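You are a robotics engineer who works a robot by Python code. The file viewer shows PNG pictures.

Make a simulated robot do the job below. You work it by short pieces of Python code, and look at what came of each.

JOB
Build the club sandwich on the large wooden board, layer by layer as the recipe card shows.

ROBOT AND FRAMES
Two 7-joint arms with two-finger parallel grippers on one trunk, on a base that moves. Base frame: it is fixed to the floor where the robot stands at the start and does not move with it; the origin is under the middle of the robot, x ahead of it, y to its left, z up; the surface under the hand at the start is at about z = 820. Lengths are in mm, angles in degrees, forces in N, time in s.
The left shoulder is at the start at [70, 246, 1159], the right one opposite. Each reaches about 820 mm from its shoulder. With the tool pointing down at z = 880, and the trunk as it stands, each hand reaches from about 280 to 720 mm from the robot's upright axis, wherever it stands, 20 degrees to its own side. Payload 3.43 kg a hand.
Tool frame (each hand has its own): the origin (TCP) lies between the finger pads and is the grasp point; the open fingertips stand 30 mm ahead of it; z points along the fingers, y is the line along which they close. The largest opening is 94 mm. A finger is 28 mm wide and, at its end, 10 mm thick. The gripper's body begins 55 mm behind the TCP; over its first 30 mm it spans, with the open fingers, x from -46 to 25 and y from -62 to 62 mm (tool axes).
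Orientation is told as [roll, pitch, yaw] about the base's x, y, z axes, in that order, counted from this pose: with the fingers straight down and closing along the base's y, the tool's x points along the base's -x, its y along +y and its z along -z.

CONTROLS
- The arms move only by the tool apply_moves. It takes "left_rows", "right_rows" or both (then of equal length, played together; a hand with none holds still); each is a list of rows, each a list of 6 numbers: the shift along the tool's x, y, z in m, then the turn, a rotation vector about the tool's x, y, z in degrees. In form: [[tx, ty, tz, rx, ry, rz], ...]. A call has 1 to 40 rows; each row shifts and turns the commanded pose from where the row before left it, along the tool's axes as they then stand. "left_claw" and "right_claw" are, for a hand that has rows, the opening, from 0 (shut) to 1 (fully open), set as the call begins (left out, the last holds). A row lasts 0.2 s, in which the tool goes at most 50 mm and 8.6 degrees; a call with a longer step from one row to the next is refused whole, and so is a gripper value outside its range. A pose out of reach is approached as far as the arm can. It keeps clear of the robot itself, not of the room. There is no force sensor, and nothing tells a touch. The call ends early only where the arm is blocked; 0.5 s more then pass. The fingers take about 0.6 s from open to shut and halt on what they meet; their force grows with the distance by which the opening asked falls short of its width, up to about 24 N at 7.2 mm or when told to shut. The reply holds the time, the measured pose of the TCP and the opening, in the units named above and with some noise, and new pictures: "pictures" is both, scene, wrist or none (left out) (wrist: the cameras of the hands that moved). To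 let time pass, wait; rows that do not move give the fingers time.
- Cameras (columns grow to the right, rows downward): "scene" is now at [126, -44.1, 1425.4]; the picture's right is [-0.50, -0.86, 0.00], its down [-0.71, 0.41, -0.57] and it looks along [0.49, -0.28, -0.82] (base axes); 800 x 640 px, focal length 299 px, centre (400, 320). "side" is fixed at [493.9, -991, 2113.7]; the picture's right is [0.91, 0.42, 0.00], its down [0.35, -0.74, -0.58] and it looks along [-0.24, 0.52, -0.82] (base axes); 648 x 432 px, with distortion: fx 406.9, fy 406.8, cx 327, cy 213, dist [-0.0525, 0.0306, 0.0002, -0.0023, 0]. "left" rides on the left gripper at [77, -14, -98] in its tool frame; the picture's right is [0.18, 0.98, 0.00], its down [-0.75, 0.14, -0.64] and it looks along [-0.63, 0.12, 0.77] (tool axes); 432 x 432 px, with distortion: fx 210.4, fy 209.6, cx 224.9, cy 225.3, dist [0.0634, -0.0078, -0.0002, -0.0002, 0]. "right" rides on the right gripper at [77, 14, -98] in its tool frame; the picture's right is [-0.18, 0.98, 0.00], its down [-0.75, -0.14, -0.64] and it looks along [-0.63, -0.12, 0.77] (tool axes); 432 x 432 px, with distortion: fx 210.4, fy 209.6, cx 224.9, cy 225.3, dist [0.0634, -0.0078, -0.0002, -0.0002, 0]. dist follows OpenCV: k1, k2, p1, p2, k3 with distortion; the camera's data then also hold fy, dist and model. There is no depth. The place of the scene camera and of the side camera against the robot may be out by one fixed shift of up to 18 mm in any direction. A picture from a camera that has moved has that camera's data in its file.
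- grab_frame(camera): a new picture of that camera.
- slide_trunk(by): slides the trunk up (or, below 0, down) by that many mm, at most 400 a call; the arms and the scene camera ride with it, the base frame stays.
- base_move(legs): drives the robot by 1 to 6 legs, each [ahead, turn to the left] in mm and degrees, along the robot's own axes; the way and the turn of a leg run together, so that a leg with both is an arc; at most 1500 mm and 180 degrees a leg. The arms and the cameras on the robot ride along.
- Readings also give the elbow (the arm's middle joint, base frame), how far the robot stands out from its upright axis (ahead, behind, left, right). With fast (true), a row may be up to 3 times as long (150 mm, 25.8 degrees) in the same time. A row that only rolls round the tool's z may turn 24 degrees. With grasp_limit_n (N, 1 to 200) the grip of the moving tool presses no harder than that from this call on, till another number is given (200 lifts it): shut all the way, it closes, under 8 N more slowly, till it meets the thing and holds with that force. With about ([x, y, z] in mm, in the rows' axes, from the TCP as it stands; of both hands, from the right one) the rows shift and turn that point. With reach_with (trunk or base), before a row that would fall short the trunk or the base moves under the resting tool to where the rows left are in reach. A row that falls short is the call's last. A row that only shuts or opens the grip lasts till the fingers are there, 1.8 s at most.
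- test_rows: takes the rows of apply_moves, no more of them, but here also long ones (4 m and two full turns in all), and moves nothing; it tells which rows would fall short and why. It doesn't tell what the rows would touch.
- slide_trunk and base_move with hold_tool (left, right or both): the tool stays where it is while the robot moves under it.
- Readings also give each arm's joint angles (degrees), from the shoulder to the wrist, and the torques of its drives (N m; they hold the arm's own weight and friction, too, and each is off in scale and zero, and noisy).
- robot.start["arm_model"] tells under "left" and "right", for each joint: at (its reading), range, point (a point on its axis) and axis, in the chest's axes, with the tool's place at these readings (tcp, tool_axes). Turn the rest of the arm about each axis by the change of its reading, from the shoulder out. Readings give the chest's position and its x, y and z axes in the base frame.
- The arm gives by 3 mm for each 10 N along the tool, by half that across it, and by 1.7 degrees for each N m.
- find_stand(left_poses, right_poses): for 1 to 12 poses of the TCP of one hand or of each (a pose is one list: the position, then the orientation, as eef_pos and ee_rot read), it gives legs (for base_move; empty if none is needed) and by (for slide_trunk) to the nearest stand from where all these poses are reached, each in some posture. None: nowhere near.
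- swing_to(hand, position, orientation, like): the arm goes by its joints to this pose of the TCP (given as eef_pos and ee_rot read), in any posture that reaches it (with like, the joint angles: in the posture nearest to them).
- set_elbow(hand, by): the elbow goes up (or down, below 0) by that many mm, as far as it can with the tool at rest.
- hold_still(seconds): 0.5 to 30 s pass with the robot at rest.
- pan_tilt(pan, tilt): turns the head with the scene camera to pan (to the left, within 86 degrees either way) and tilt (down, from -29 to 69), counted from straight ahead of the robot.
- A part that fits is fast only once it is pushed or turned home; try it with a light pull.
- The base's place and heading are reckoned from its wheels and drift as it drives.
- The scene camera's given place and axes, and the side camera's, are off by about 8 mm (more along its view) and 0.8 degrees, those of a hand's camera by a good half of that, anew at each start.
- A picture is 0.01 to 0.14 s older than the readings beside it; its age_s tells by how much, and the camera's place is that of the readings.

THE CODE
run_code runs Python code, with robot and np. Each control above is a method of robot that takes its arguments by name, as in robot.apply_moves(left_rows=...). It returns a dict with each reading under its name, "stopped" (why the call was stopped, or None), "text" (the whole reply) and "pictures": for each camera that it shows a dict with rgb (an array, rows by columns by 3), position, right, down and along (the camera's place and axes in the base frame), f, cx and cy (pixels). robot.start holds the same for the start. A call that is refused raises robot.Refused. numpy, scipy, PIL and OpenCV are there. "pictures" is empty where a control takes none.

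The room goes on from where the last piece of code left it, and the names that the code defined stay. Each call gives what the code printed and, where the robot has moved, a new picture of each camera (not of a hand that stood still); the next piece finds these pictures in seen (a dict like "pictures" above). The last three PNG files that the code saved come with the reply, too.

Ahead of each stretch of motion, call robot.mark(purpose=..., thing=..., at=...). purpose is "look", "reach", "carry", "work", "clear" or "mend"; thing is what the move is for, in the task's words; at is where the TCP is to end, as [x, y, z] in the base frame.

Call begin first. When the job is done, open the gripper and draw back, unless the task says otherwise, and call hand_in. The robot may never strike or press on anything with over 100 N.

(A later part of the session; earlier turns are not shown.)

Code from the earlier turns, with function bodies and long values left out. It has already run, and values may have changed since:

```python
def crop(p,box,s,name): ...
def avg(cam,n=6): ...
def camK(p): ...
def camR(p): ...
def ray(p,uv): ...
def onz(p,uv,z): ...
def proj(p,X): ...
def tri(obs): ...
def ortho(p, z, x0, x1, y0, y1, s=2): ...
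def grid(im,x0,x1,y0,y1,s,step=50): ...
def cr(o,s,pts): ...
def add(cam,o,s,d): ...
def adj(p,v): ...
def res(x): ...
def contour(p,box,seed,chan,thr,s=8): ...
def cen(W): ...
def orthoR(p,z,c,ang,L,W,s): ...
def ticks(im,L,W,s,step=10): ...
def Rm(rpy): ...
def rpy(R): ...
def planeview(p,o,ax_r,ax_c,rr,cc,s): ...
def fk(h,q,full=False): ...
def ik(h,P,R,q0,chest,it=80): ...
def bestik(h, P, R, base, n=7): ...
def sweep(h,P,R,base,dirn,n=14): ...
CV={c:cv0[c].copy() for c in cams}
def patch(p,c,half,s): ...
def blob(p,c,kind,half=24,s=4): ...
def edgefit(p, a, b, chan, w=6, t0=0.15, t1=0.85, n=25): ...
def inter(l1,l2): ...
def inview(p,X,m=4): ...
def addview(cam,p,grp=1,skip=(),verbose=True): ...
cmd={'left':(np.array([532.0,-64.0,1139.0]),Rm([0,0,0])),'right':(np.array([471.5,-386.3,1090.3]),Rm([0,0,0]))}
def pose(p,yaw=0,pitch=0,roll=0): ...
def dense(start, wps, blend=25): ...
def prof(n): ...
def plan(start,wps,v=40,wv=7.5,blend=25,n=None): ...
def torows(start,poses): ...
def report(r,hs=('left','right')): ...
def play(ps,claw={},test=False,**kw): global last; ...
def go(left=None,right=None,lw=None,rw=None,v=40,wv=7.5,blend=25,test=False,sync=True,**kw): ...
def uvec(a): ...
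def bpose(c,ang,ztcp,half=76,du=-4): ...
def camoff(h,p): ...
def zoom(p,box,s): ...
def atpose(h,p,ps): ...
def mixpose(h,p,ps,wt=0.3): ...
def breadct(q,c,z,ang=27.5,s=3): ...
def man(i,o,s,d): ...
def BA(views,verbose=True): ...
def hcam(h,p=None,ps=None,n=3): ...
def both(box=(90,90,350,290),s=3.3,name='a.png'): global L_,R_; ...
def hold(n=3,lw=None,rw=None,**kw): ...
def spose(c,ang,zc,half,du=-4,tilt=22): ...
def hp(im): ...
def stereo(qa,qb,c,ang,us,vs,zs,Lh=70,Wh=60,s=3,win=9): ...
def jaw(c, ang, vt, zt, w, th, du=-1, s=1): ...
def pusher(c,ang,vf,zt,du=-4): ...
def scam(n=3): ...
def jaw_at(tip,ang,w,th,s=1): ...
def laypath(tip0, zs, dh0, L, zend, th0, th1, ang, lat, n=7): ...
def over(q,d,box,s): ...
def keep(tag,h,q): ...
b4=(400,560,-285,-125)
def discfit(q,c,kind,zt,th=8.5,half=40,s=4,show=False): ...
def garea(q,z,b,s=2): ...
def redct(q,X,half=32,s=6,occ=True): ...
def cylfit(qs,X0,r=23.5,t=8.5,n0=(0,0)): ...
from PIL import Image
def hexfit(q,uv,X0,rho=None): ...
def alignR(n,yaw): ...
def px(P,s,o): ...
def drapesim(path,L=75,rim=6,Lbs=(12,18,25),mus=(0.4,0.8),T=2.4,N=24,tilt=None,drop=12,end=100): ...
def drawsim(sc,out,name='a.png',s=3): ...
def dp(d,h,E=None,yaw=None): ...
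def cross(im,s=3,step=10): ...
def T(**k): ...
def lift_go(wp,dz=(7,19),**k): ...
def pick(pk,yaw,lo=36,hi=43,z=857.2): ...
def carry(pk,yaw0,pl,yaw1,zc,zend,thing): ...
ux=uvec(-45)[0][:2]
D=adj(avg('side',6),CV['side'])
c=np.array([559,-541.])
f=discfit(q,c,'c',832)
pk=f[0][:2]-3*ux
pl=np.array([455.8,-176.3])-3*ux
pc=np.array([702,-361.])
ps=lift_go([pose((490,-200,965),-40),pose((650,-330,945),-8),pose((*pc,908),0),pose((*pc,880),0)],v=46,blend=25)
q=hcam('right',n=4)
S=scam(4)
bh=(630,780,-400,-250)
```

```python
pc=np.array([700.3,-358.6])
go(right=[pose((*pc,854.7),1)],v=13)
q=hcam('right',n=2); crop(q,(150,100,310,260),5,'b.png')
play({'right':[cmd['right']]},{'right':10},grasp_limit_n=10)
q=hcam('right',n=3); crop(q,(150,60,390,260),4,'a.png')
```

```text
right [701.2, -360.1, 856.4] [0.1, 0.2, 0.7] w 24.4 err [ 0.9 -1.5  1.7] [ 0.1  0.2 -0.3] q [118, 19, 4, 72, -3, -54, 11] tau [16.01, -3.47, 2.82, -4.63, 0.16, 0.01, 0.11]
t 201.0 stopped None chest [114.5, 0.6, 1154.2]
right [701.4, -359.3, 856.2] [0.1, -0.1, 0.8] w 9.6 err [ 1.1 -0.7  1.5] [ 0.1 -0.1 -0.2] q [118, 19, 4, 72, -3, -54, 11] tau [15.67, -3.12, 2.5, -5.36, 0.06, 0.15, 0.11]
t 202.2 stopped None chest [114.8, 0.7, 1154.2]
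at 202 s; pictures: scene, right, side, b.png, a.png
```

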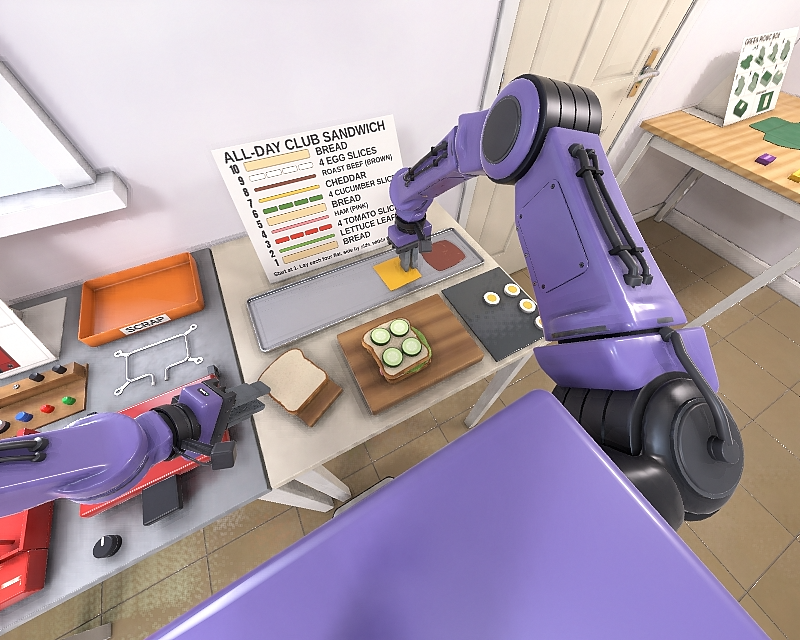

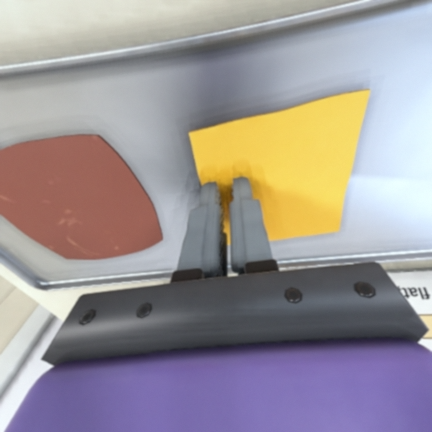

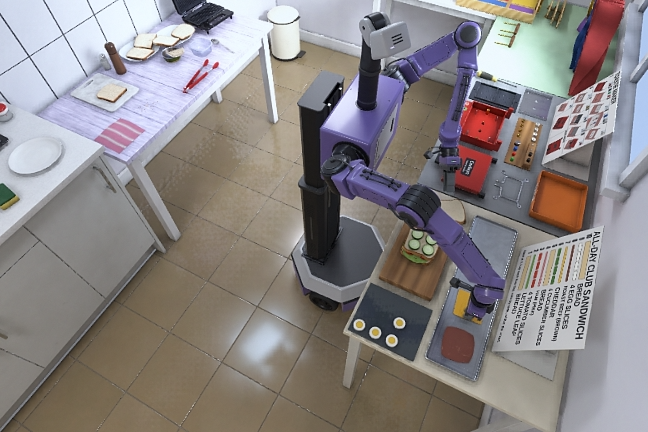

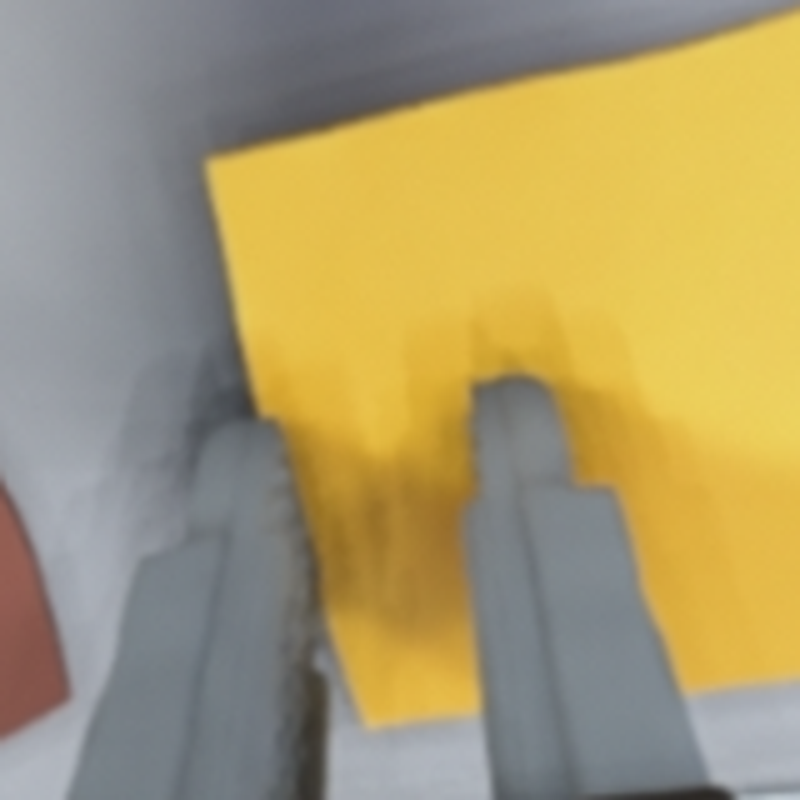

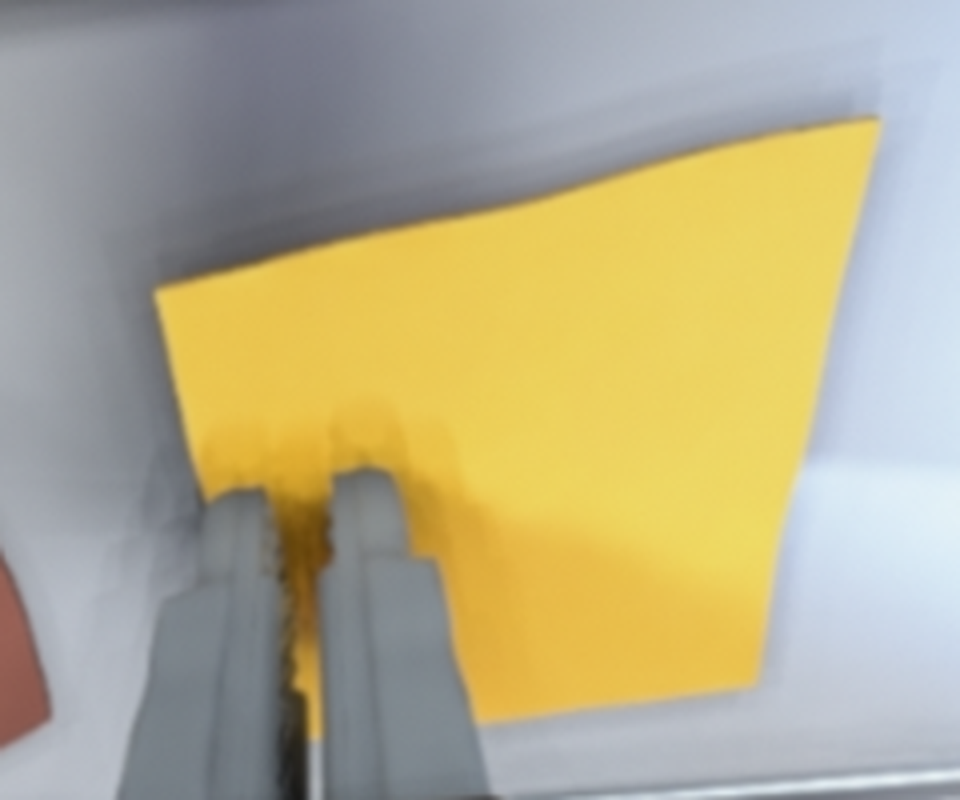

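```python
robot.mark(purpose='mend',thing='cheddar',at=[700.3,-356,853])
play({'right':[pose((700.3,-357.5,860),1),pose((700.3,-356,862),1)]})
play({'right':[cmd['right']]},{'right':29},grasp_limit_n=200)
q=hcam('right',n=3)
Image.fromarray(grid(ortho(q,823.6,*bh,5),*bh,5,step=20)).save('c.png')
```

```text
right [700.3, -357.2, 861.8] [0.1, 0.0, 0.8] w 9.2 err [ 0.  -1.2 -0.2] [ 0.1  0.  -0.2] q [119, 19, 4, 72, -3, -54, 11] tau [17.4, -3.13, 2.89, -6.29, 0.17, 0.01, 0.11]
t 203.0 stopped None chest [115.0, 0.6, 1154.1]
right [700.4, -357.1, 861.7] [0.1, 0.0, 0.8] w 28.8 err [ 0.1 -1.1 -0.3] [ 0.1  0.  -0.2] q [119, 19, 4, 72, -3, -54, 11] tau [17.44, -3.07, 2.99, -6.14, 0.07, 0.07, 0.1]
t 203.5 stopped None chest [113.6, 0.5, 1154.0]
at 204 s; pictures: scene, right, side, c.png
```

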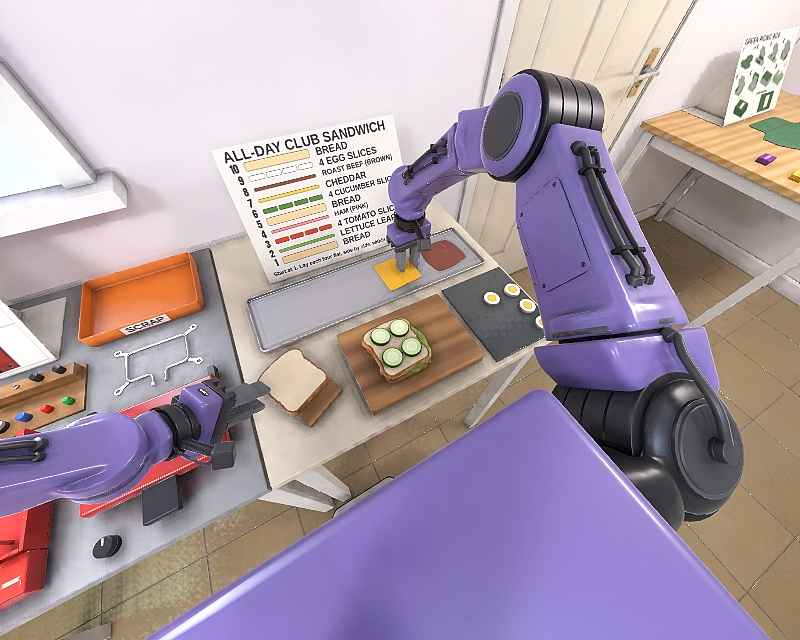

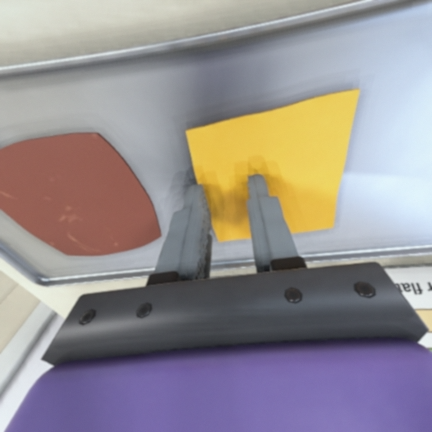

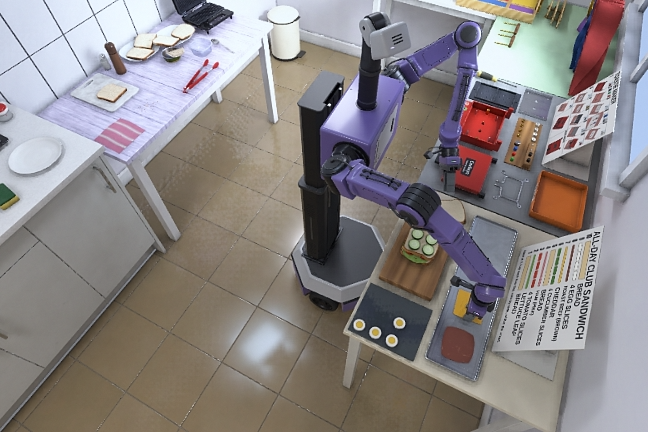

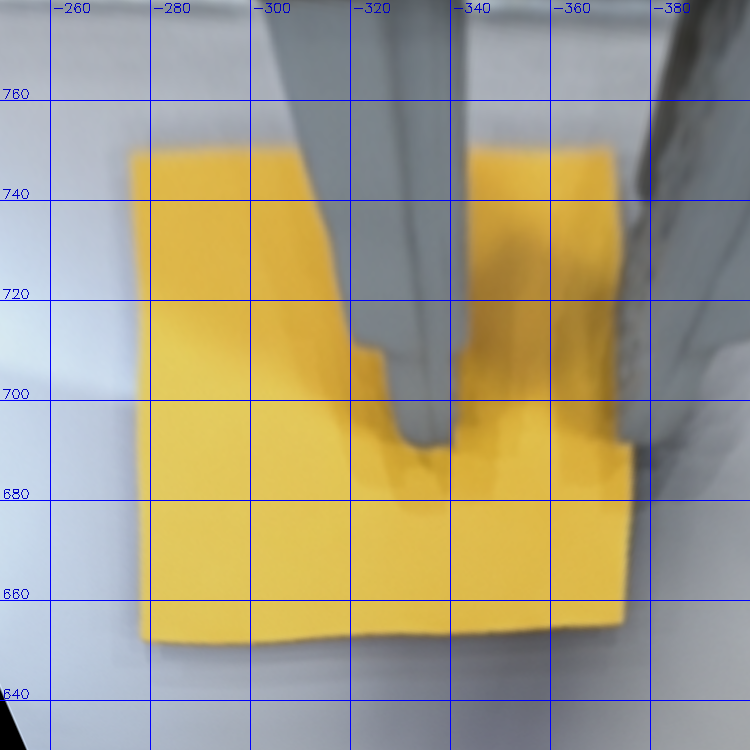

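```python
robot.mark(purpose='reach',thing='cheddar',at=[700,-355.8,853])
play({'right':[pose((700,-355.8,857),1),pose((699.6,-355.8,853.0),1)]})
play({'right':[cmd['right']]},{'right':12},grasp_limit_n=12)
q=hcam('right',n=3); crop(q,(150,60,390,260),4,'a.png')
```

```text
right [701.0, -356.9, 855.0] [0.1, -0.2, 0.6] w 28.8 err [ 1.4 -1.1  2. ] [ 0.1 -0.2 -0.4] q [118, 19, 4, 72, -3, -54, 11] tau [14.48, -2.24, 2.94, -5.4, 0.16, 0.13, 0.04]
t 204.3 stopped None chest [113.6, 1.7, 1154.9]
right [699.5, -356.4, 856.1] [0.1, -0.2, 0.8] w 12.4 err [-0.1 -0.6  3.1] [ 0.1 -0.2 -0.2] q [118, 19, 4, 72, -3, -54, 11] tau [14.31, -2.6, 2.09, -5.2, -0.1, -0.06, 0.16]
t 205.2 stopped None chest [113.9, 2.0, 1154.8]
at 205 s; pictures: scene, right, side, a.png
```

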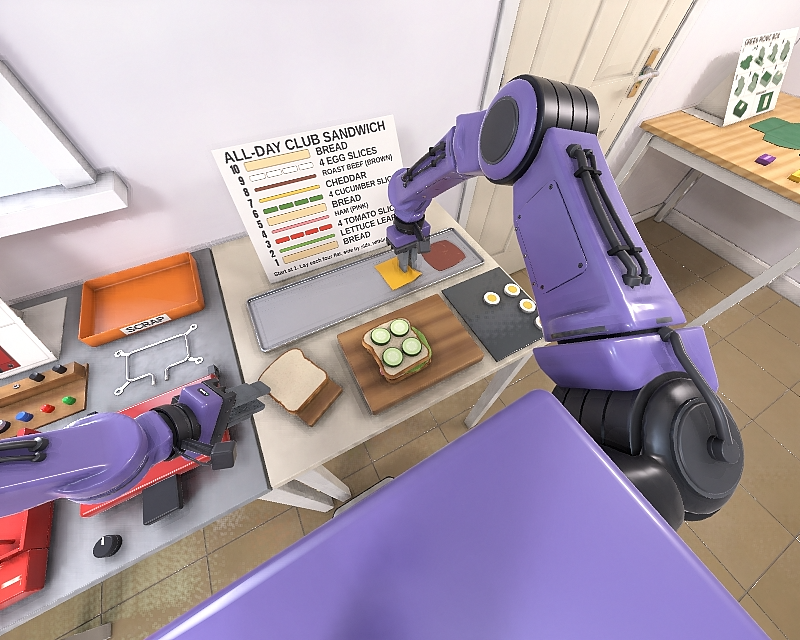

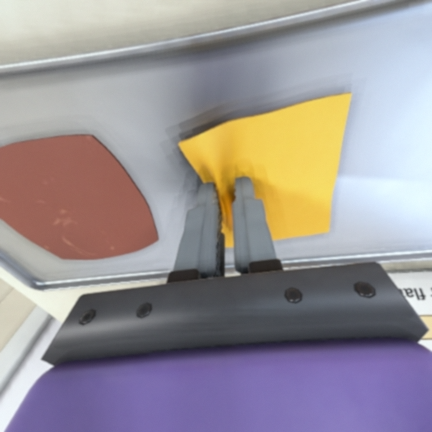

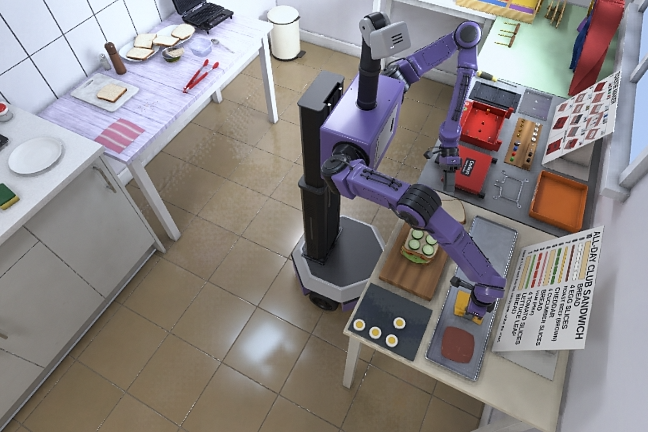

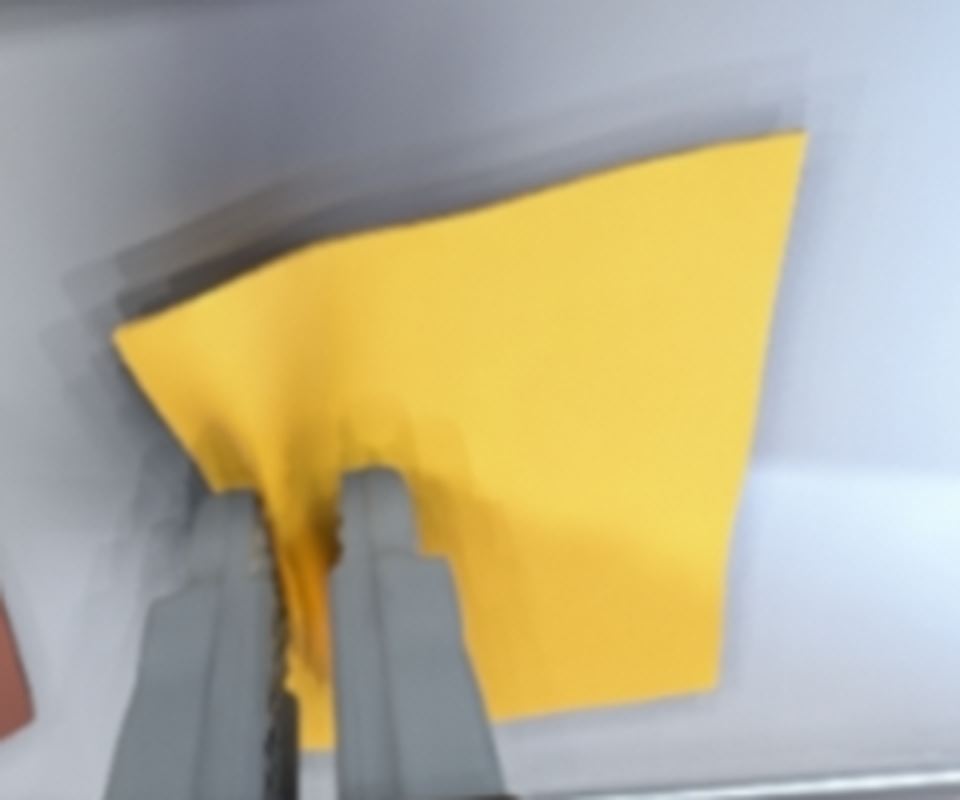

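```python
play({'right':[cmd['right']]},{'right':2.0},grasp_limit_n=8)
q=hcam('right',n=2); crop(q,(150,60,390,260),4,'b.png')
robot.mark(purpose='carry',thing='cheddar',at=[482,-224,935])
u,v=uvec(1); p0=cmd['right'][0]
go(right=[pose(p0+3*v+[0,0,30],1),pose(p0+22*v+[0,0,80],1),pose(p0+35*v+[-20,0,112],1)],v=24,blend=20)
q=hcam('right',n=1); S=scam(2); D=adj(avg('side',4),CV['side'])
crop(q,(150,40,390,260),4,'a.png'); crop(S,(350,200,440,310),8,'c.png')
```

```text
right [699.3, -356.9, 856.1] [0.0, -0.2, 0.8] w 4.1 err [-0.3 -1.1  3.1] [ 0.  -0.2 -0.2] q [118, 19, 4, 72, -3, -54, 11] tau [14.13, -1.84, 2.07, -3.7, 0.04, -0.15, 0.06]
t 206.3 stopped None chest [114.1, 1.6, 1154.8]
right [678.4, -321.9, 965.2] [0.0, 0.0, 0.9] w 4.3 err [-0.6 -1.1  0.2] [ 0.   0.  -0.1] q [137, 16, 4, 85, -2, -62, 18] tau [15.31, -3.15, 3.12, -6.84, 0.2, -0.02, 0.1]
t 208.2 stopped None chest [114.3, 0.1, 1153.8]
at 210 s; pictures: scene, right, side, b.png, a.png, c.png
```

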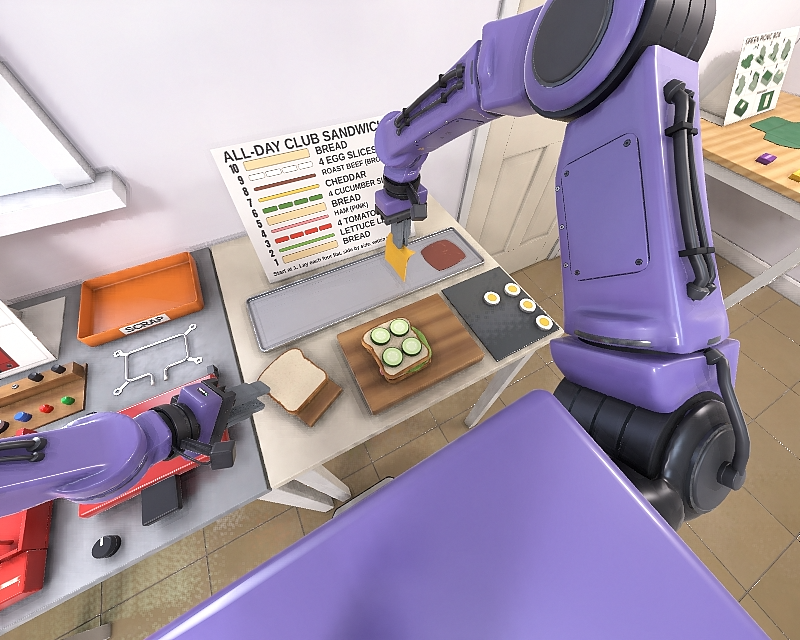

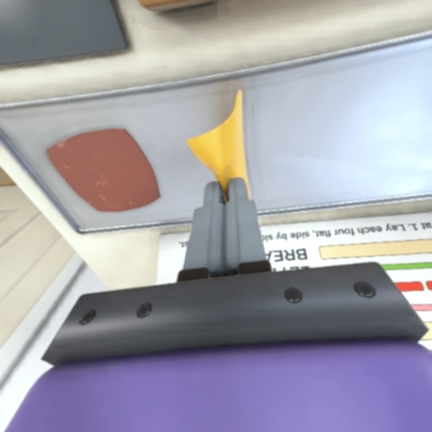

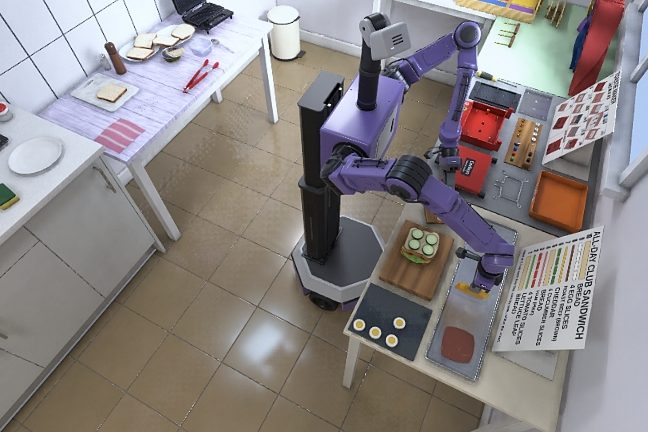

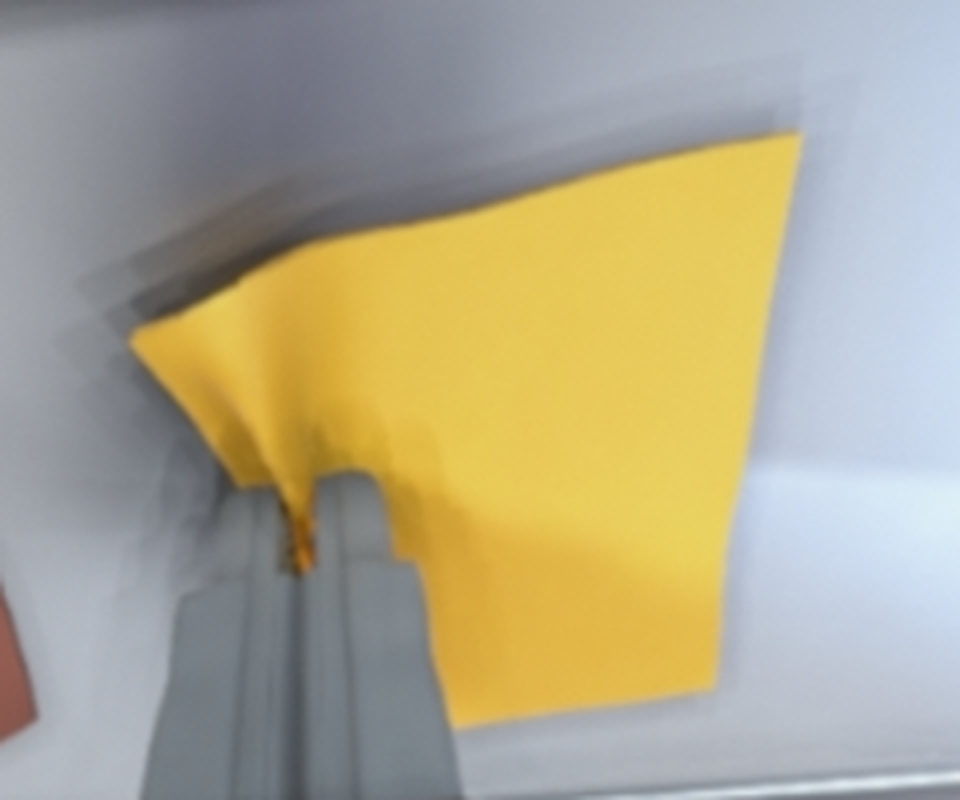

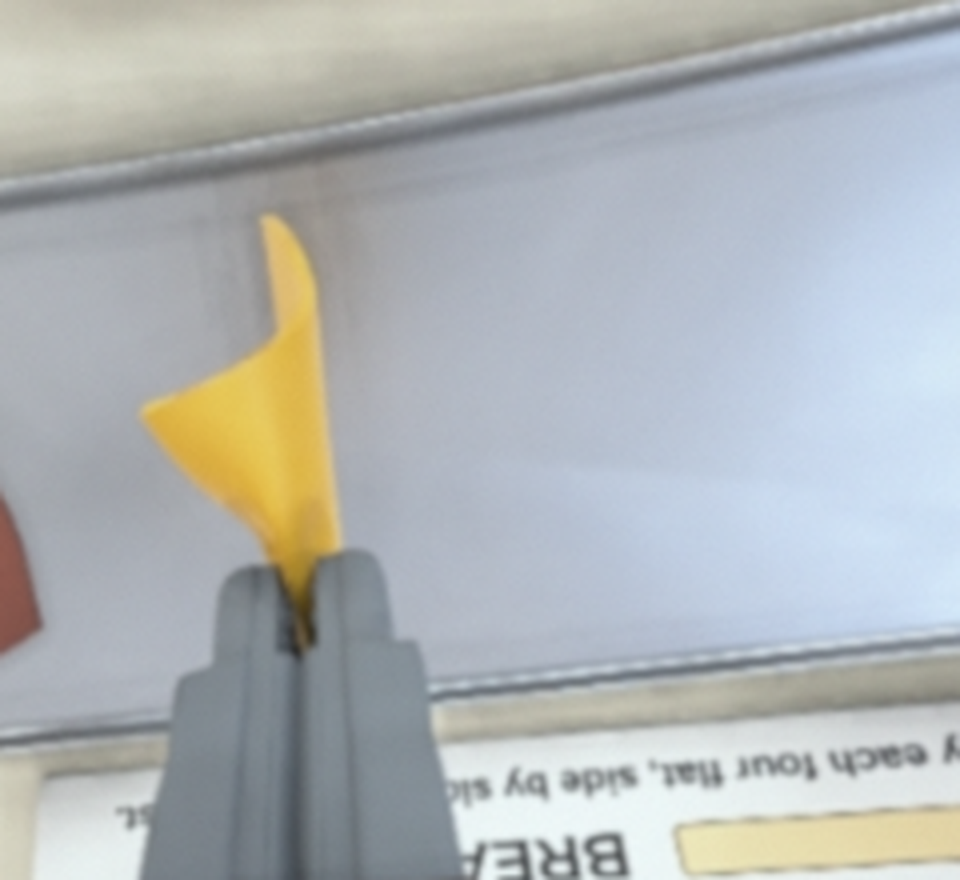

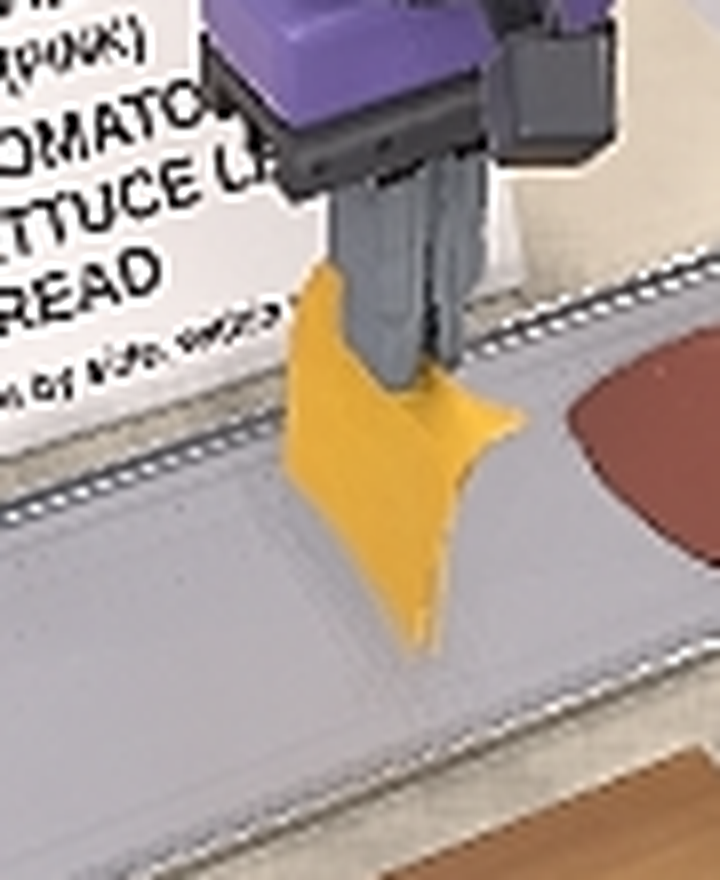

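```python
q=hcam('right',n=1); S=scam(1); D=adj(avg('side',4),CV['side'])
crop(q,(170,70,290,210),6,'a.png'); crop(S,(370,225,430,295),10,'b.png'); crop(D,(445,260,505,310),15,'c.png')
```

```text
at 211 s; pictures: a.png, b.png, c.png
```

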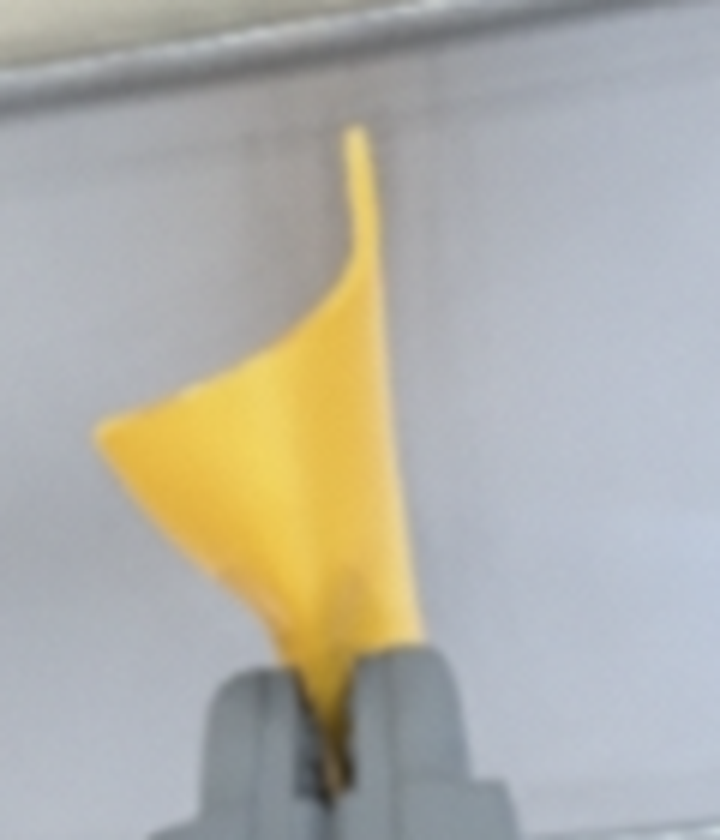

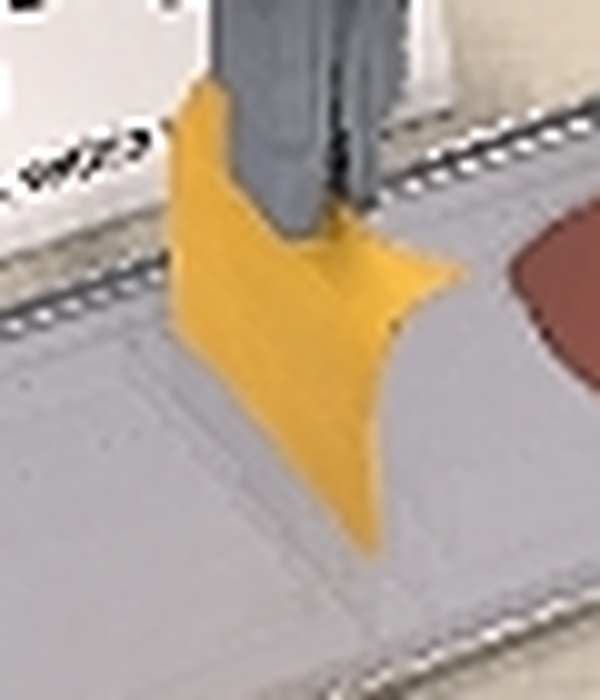

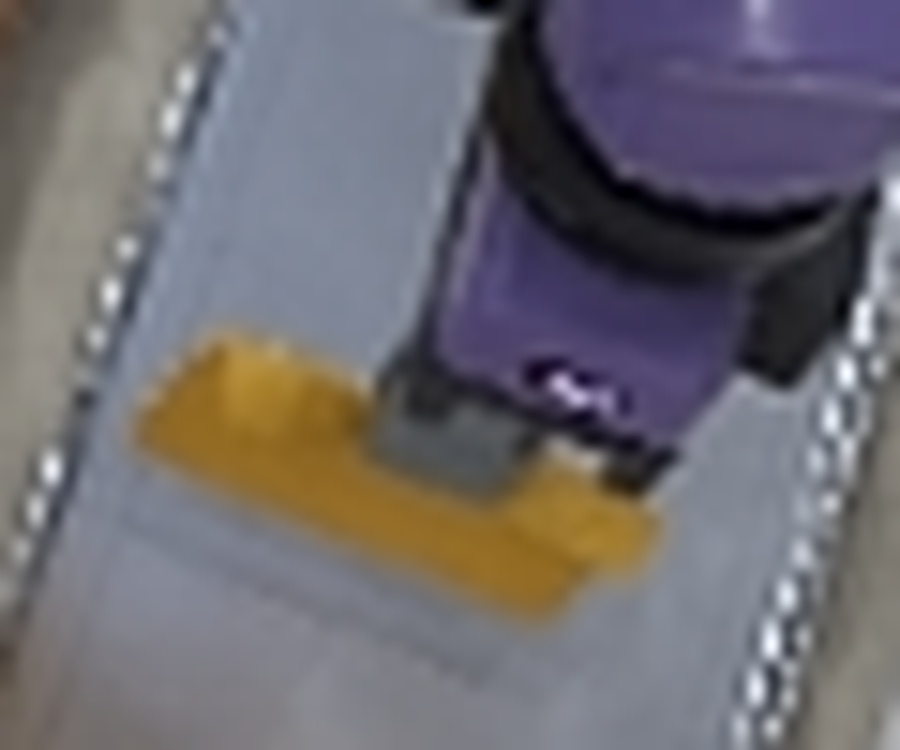

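```python
a=px([(357,128)],6,[170,70])[0]; b=px([(373,560)],10,[370,225])[0]; c=px([(133,437)],15,[445,260])[0]
X=tri([(q,a),(S,b),(D,c)]); print(X.round(1),(X-cmd['right'][0]).round(1))
b=px([(172,325)],10,[370,225])[0]; c=px([(540,625)],15,[445,260])[0]
X=tri([(S,b),(D,c)]); print(X.round(1),(X-cmd['right'][0]).round(1))
a=px([(93,432)],6,[170,70])[0]; b=px([(468,272)],10,[370,225])[0]; c=px([(245,440)],15,[445,260])[0]
X=tri([(q,a),(S,b)]); print(X.round(1),(X-cmd['right'][0]).round(1))
```

```text
[ 629.4 -312.   864.1] [ -49.6    8.8 -100.9]
[ 727.1 -313.3  856.4] [  48.1    7.5 -108.6]
[ 637.1 -338.8  937.3] [-41.9 -18.  -27.7]
at 211 s; pictures: none, as the robot has not moved
```

```python
YC=1.0; Ec=np.array([482,-150.3,899.])
def dq(d,h,E=None,yaw=None):
    E=Ec if E is None else E; yaw=YC if yaw is None else yaw
    return pose(E-d*uvec(yaw)[1]+[0,0,h+32.4],yaw)
robot.mark(purpose='carry',thing='cheddar',at=list(dq(71,0)[0]))
wp=[pose((600,-200,1014),YC),pose((520,-156,1014),YC),dq(4,81),dq(4,72)]
assert 'every row' in go(right=wp+[dq(20,63),dq(52,36),dq(71,0)],v=26,test=True)
go(right=wp,v=26,blend=30)
q=hcam('right',n=1); crop(q,(90,60,330,260),4,'a.png')
S=scam(1); crop(S,(340,280,450,390),7,'b.png')
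for c_ in [(509,-177),(458,-221),(508,-220),(456,-176)]:
    try: print(discfit(q,c_,'c',897.5))
    except Exception as e: print(e)
```

```text
17 rows: every row is in reach
right [482.7, -155.9, 1004.1] [0.0, 0.1, 0.9] w 4.3 err [ 0.6 -1.6  0.7] [-0.   0.1 -0.1] q [169, 2, 18, 131, 3, -46, 36] tau [8.07, 1.07, 1.6, -5.61, -0.07, 0.08, 0.06]
t 214.3 stopped None chest [114.4, 1.5, 1154.1]
(array([ 504.40921114, -178.03836228,   16.86137188]), np.float64(0.24542514115640834), 42)
(array([ 456.47898639, -218.02768702,   17.93038626]), np.float64(0.10658534790332475), 58)
(array([ 504.94226923, -218.79504012,   17.81889953]), np.float64(0.1288473160220569), 60)
(array([ 454.21185133, -175.65907959,   17.98453084]), np.float64(0.11081984276819767), 41)
at 214 s; pictures: scene, right, side, a.png, b.png
```

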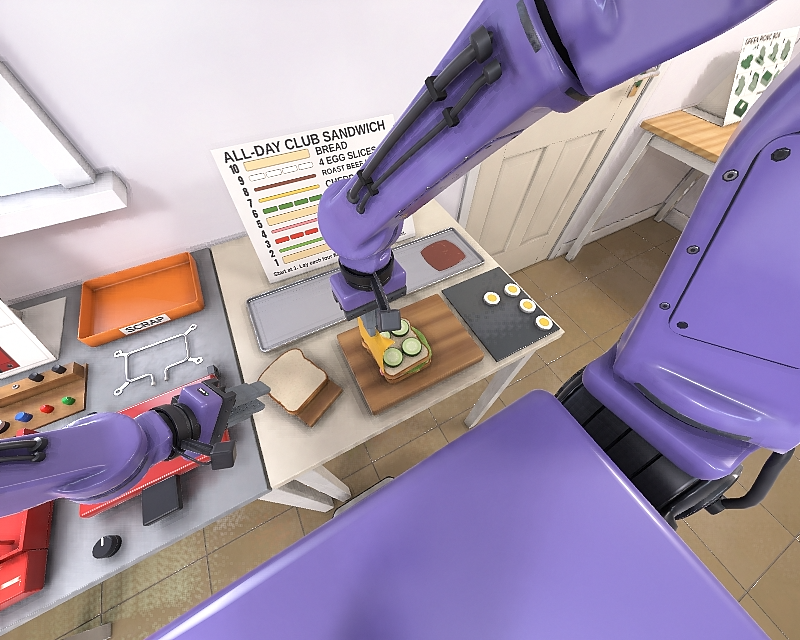

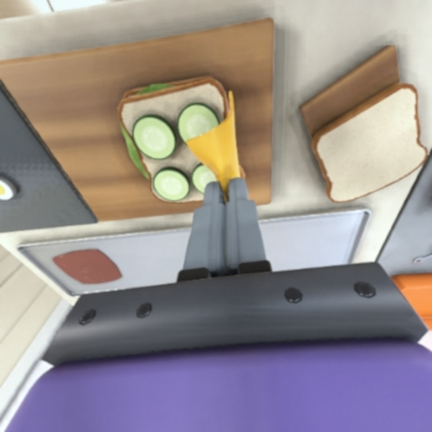

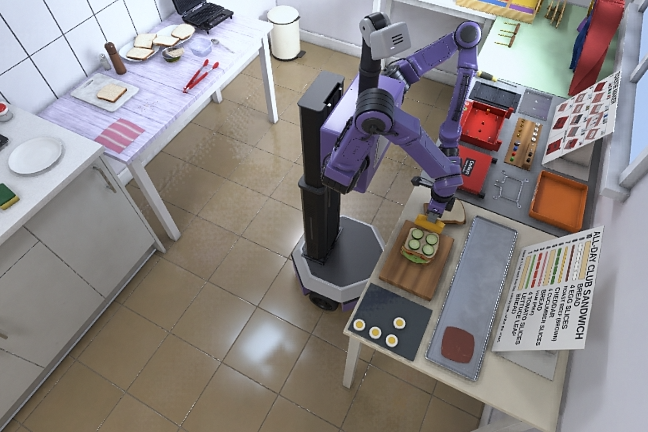

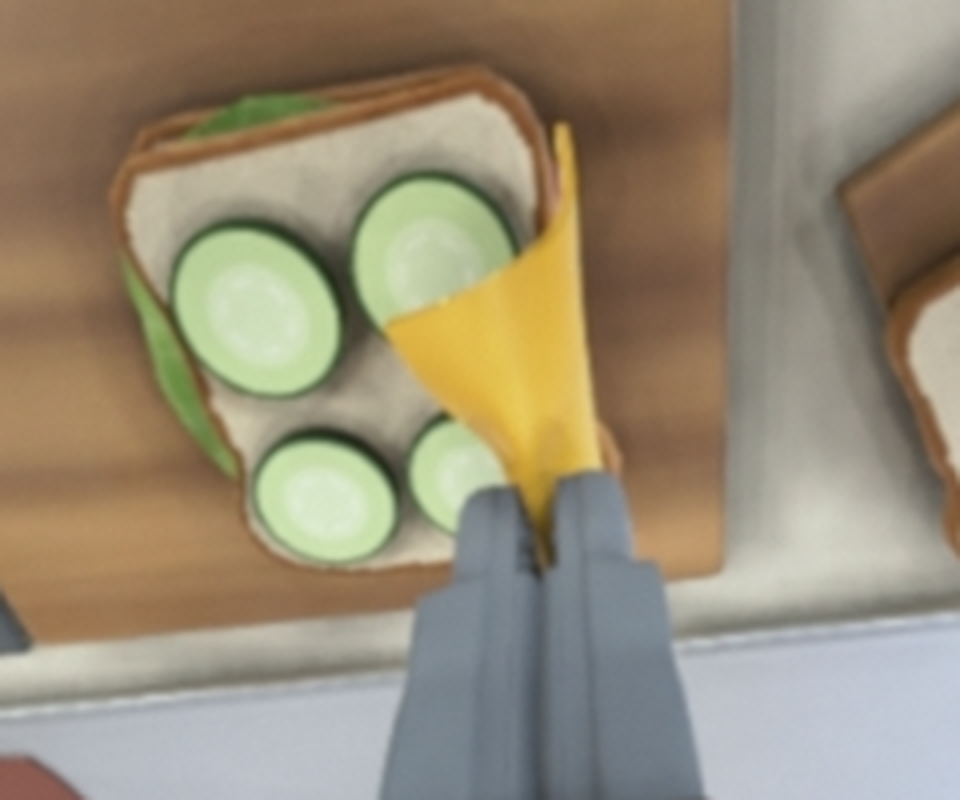

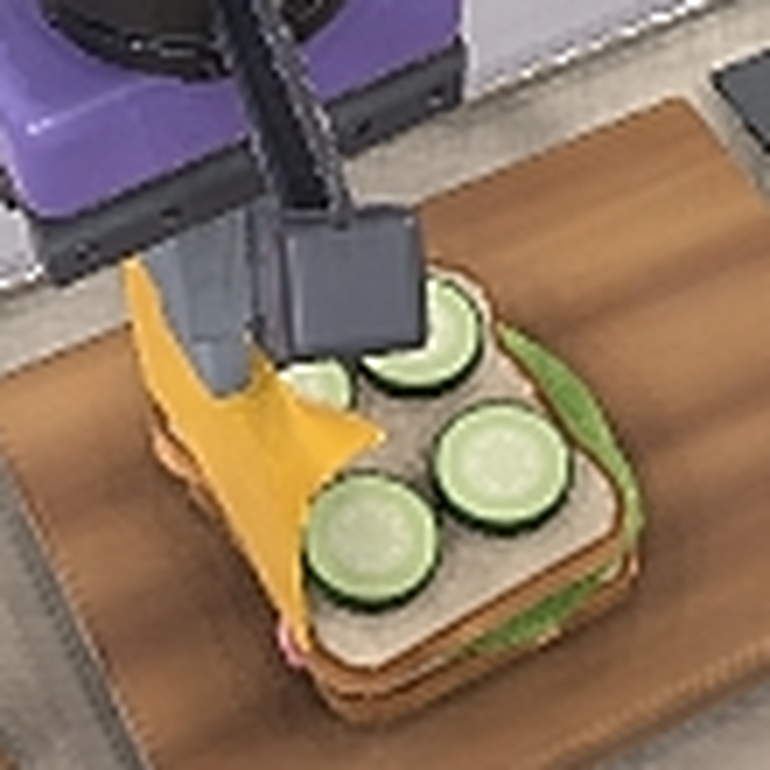

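```python
D=adj(avg('side',8),CV['side']); S=scam(3)
for c_ in [(458,-221),(508,-220),(456,-176),(509,-177)]:
    o_=[]
    for cam in (q,S,D):
        try:
            x=discfit(cam,c_,'c',896)[0]; o_.append((cam,proj(cam,np.array([x[0],x[1],896.])))); print(x.round(1),end=' ')
        except Exception as e: print('x',end=' ')
    print('->',tri(o_).round(1))
Image.fromarray(np.hstack([grid(ortho(p,896,*b4,4),*b4,4,20) for p in (q,D)])).save('b.png')
```

```text
[ 456.9 -218.6   18.1] [ 457.8 -218.9   18.2] [ 459.  -222.    17.4] -> [ 458.6 -219.9  892.8]
[ 505.7 -219.4   18. ] [ 507.2 -219.6   18.1] [ 509.1 -223.1   17.6] -> [ 508.7 -220.9  892.1]
[ 454.5 -176.    18.1] [ 455.8 -176.    18.1] [ 456.8 -176.1   17.8] -> [ 455.8 -176.   895.4]
[ 505.6 -176.8   18.2] [ 506.8 -178.9   16.6] [ 508.4 -178.3   18.5] -> [ 507.5 -178.   894.6]
at 214 s; pictures: b.png
```

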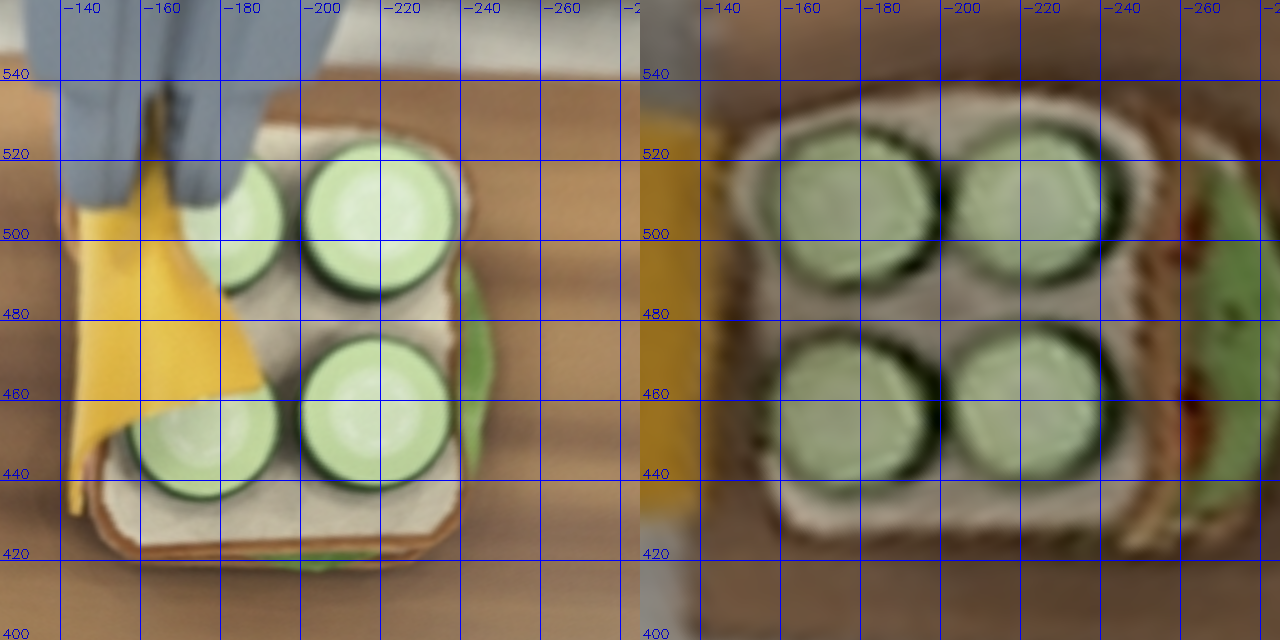

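```python
Ec=np.array([482,-150.3,896.])
go(right=[dq(7,67.5),dq(20,63.5),dq(36,52.5),dq(51,35),dq(60,19)],v=13,blend=6)
q=hcam('right',n=2); crop(q,(130,80,380,280),4,'a.png')
S=scam(2); D=adj(avg('side',4),CV['side'])
Image.fromarray(np.hstack([grid(ortho(p,897,*b4,3.5),*b4,3.5,20) for p in (q,S,D)])).save('b.png')
```

```text
right [483.8, -211.2, 947.5] [0.0, 0.1, 0.9] w 4.4 err [ 0.8 -0.9  0.1] [-0.   0.1 -0.1] q [161, 4, 8, 134, -6, -33, 27] tau [9.91, 0.13, 1.66, -4.33, -0.02, 0.11, 0.07]
t 216.6 stopped None chest [114.0, 1.5, 1154.1]
at 217 s; pictures: scene, right, side, a.png, b.png
```

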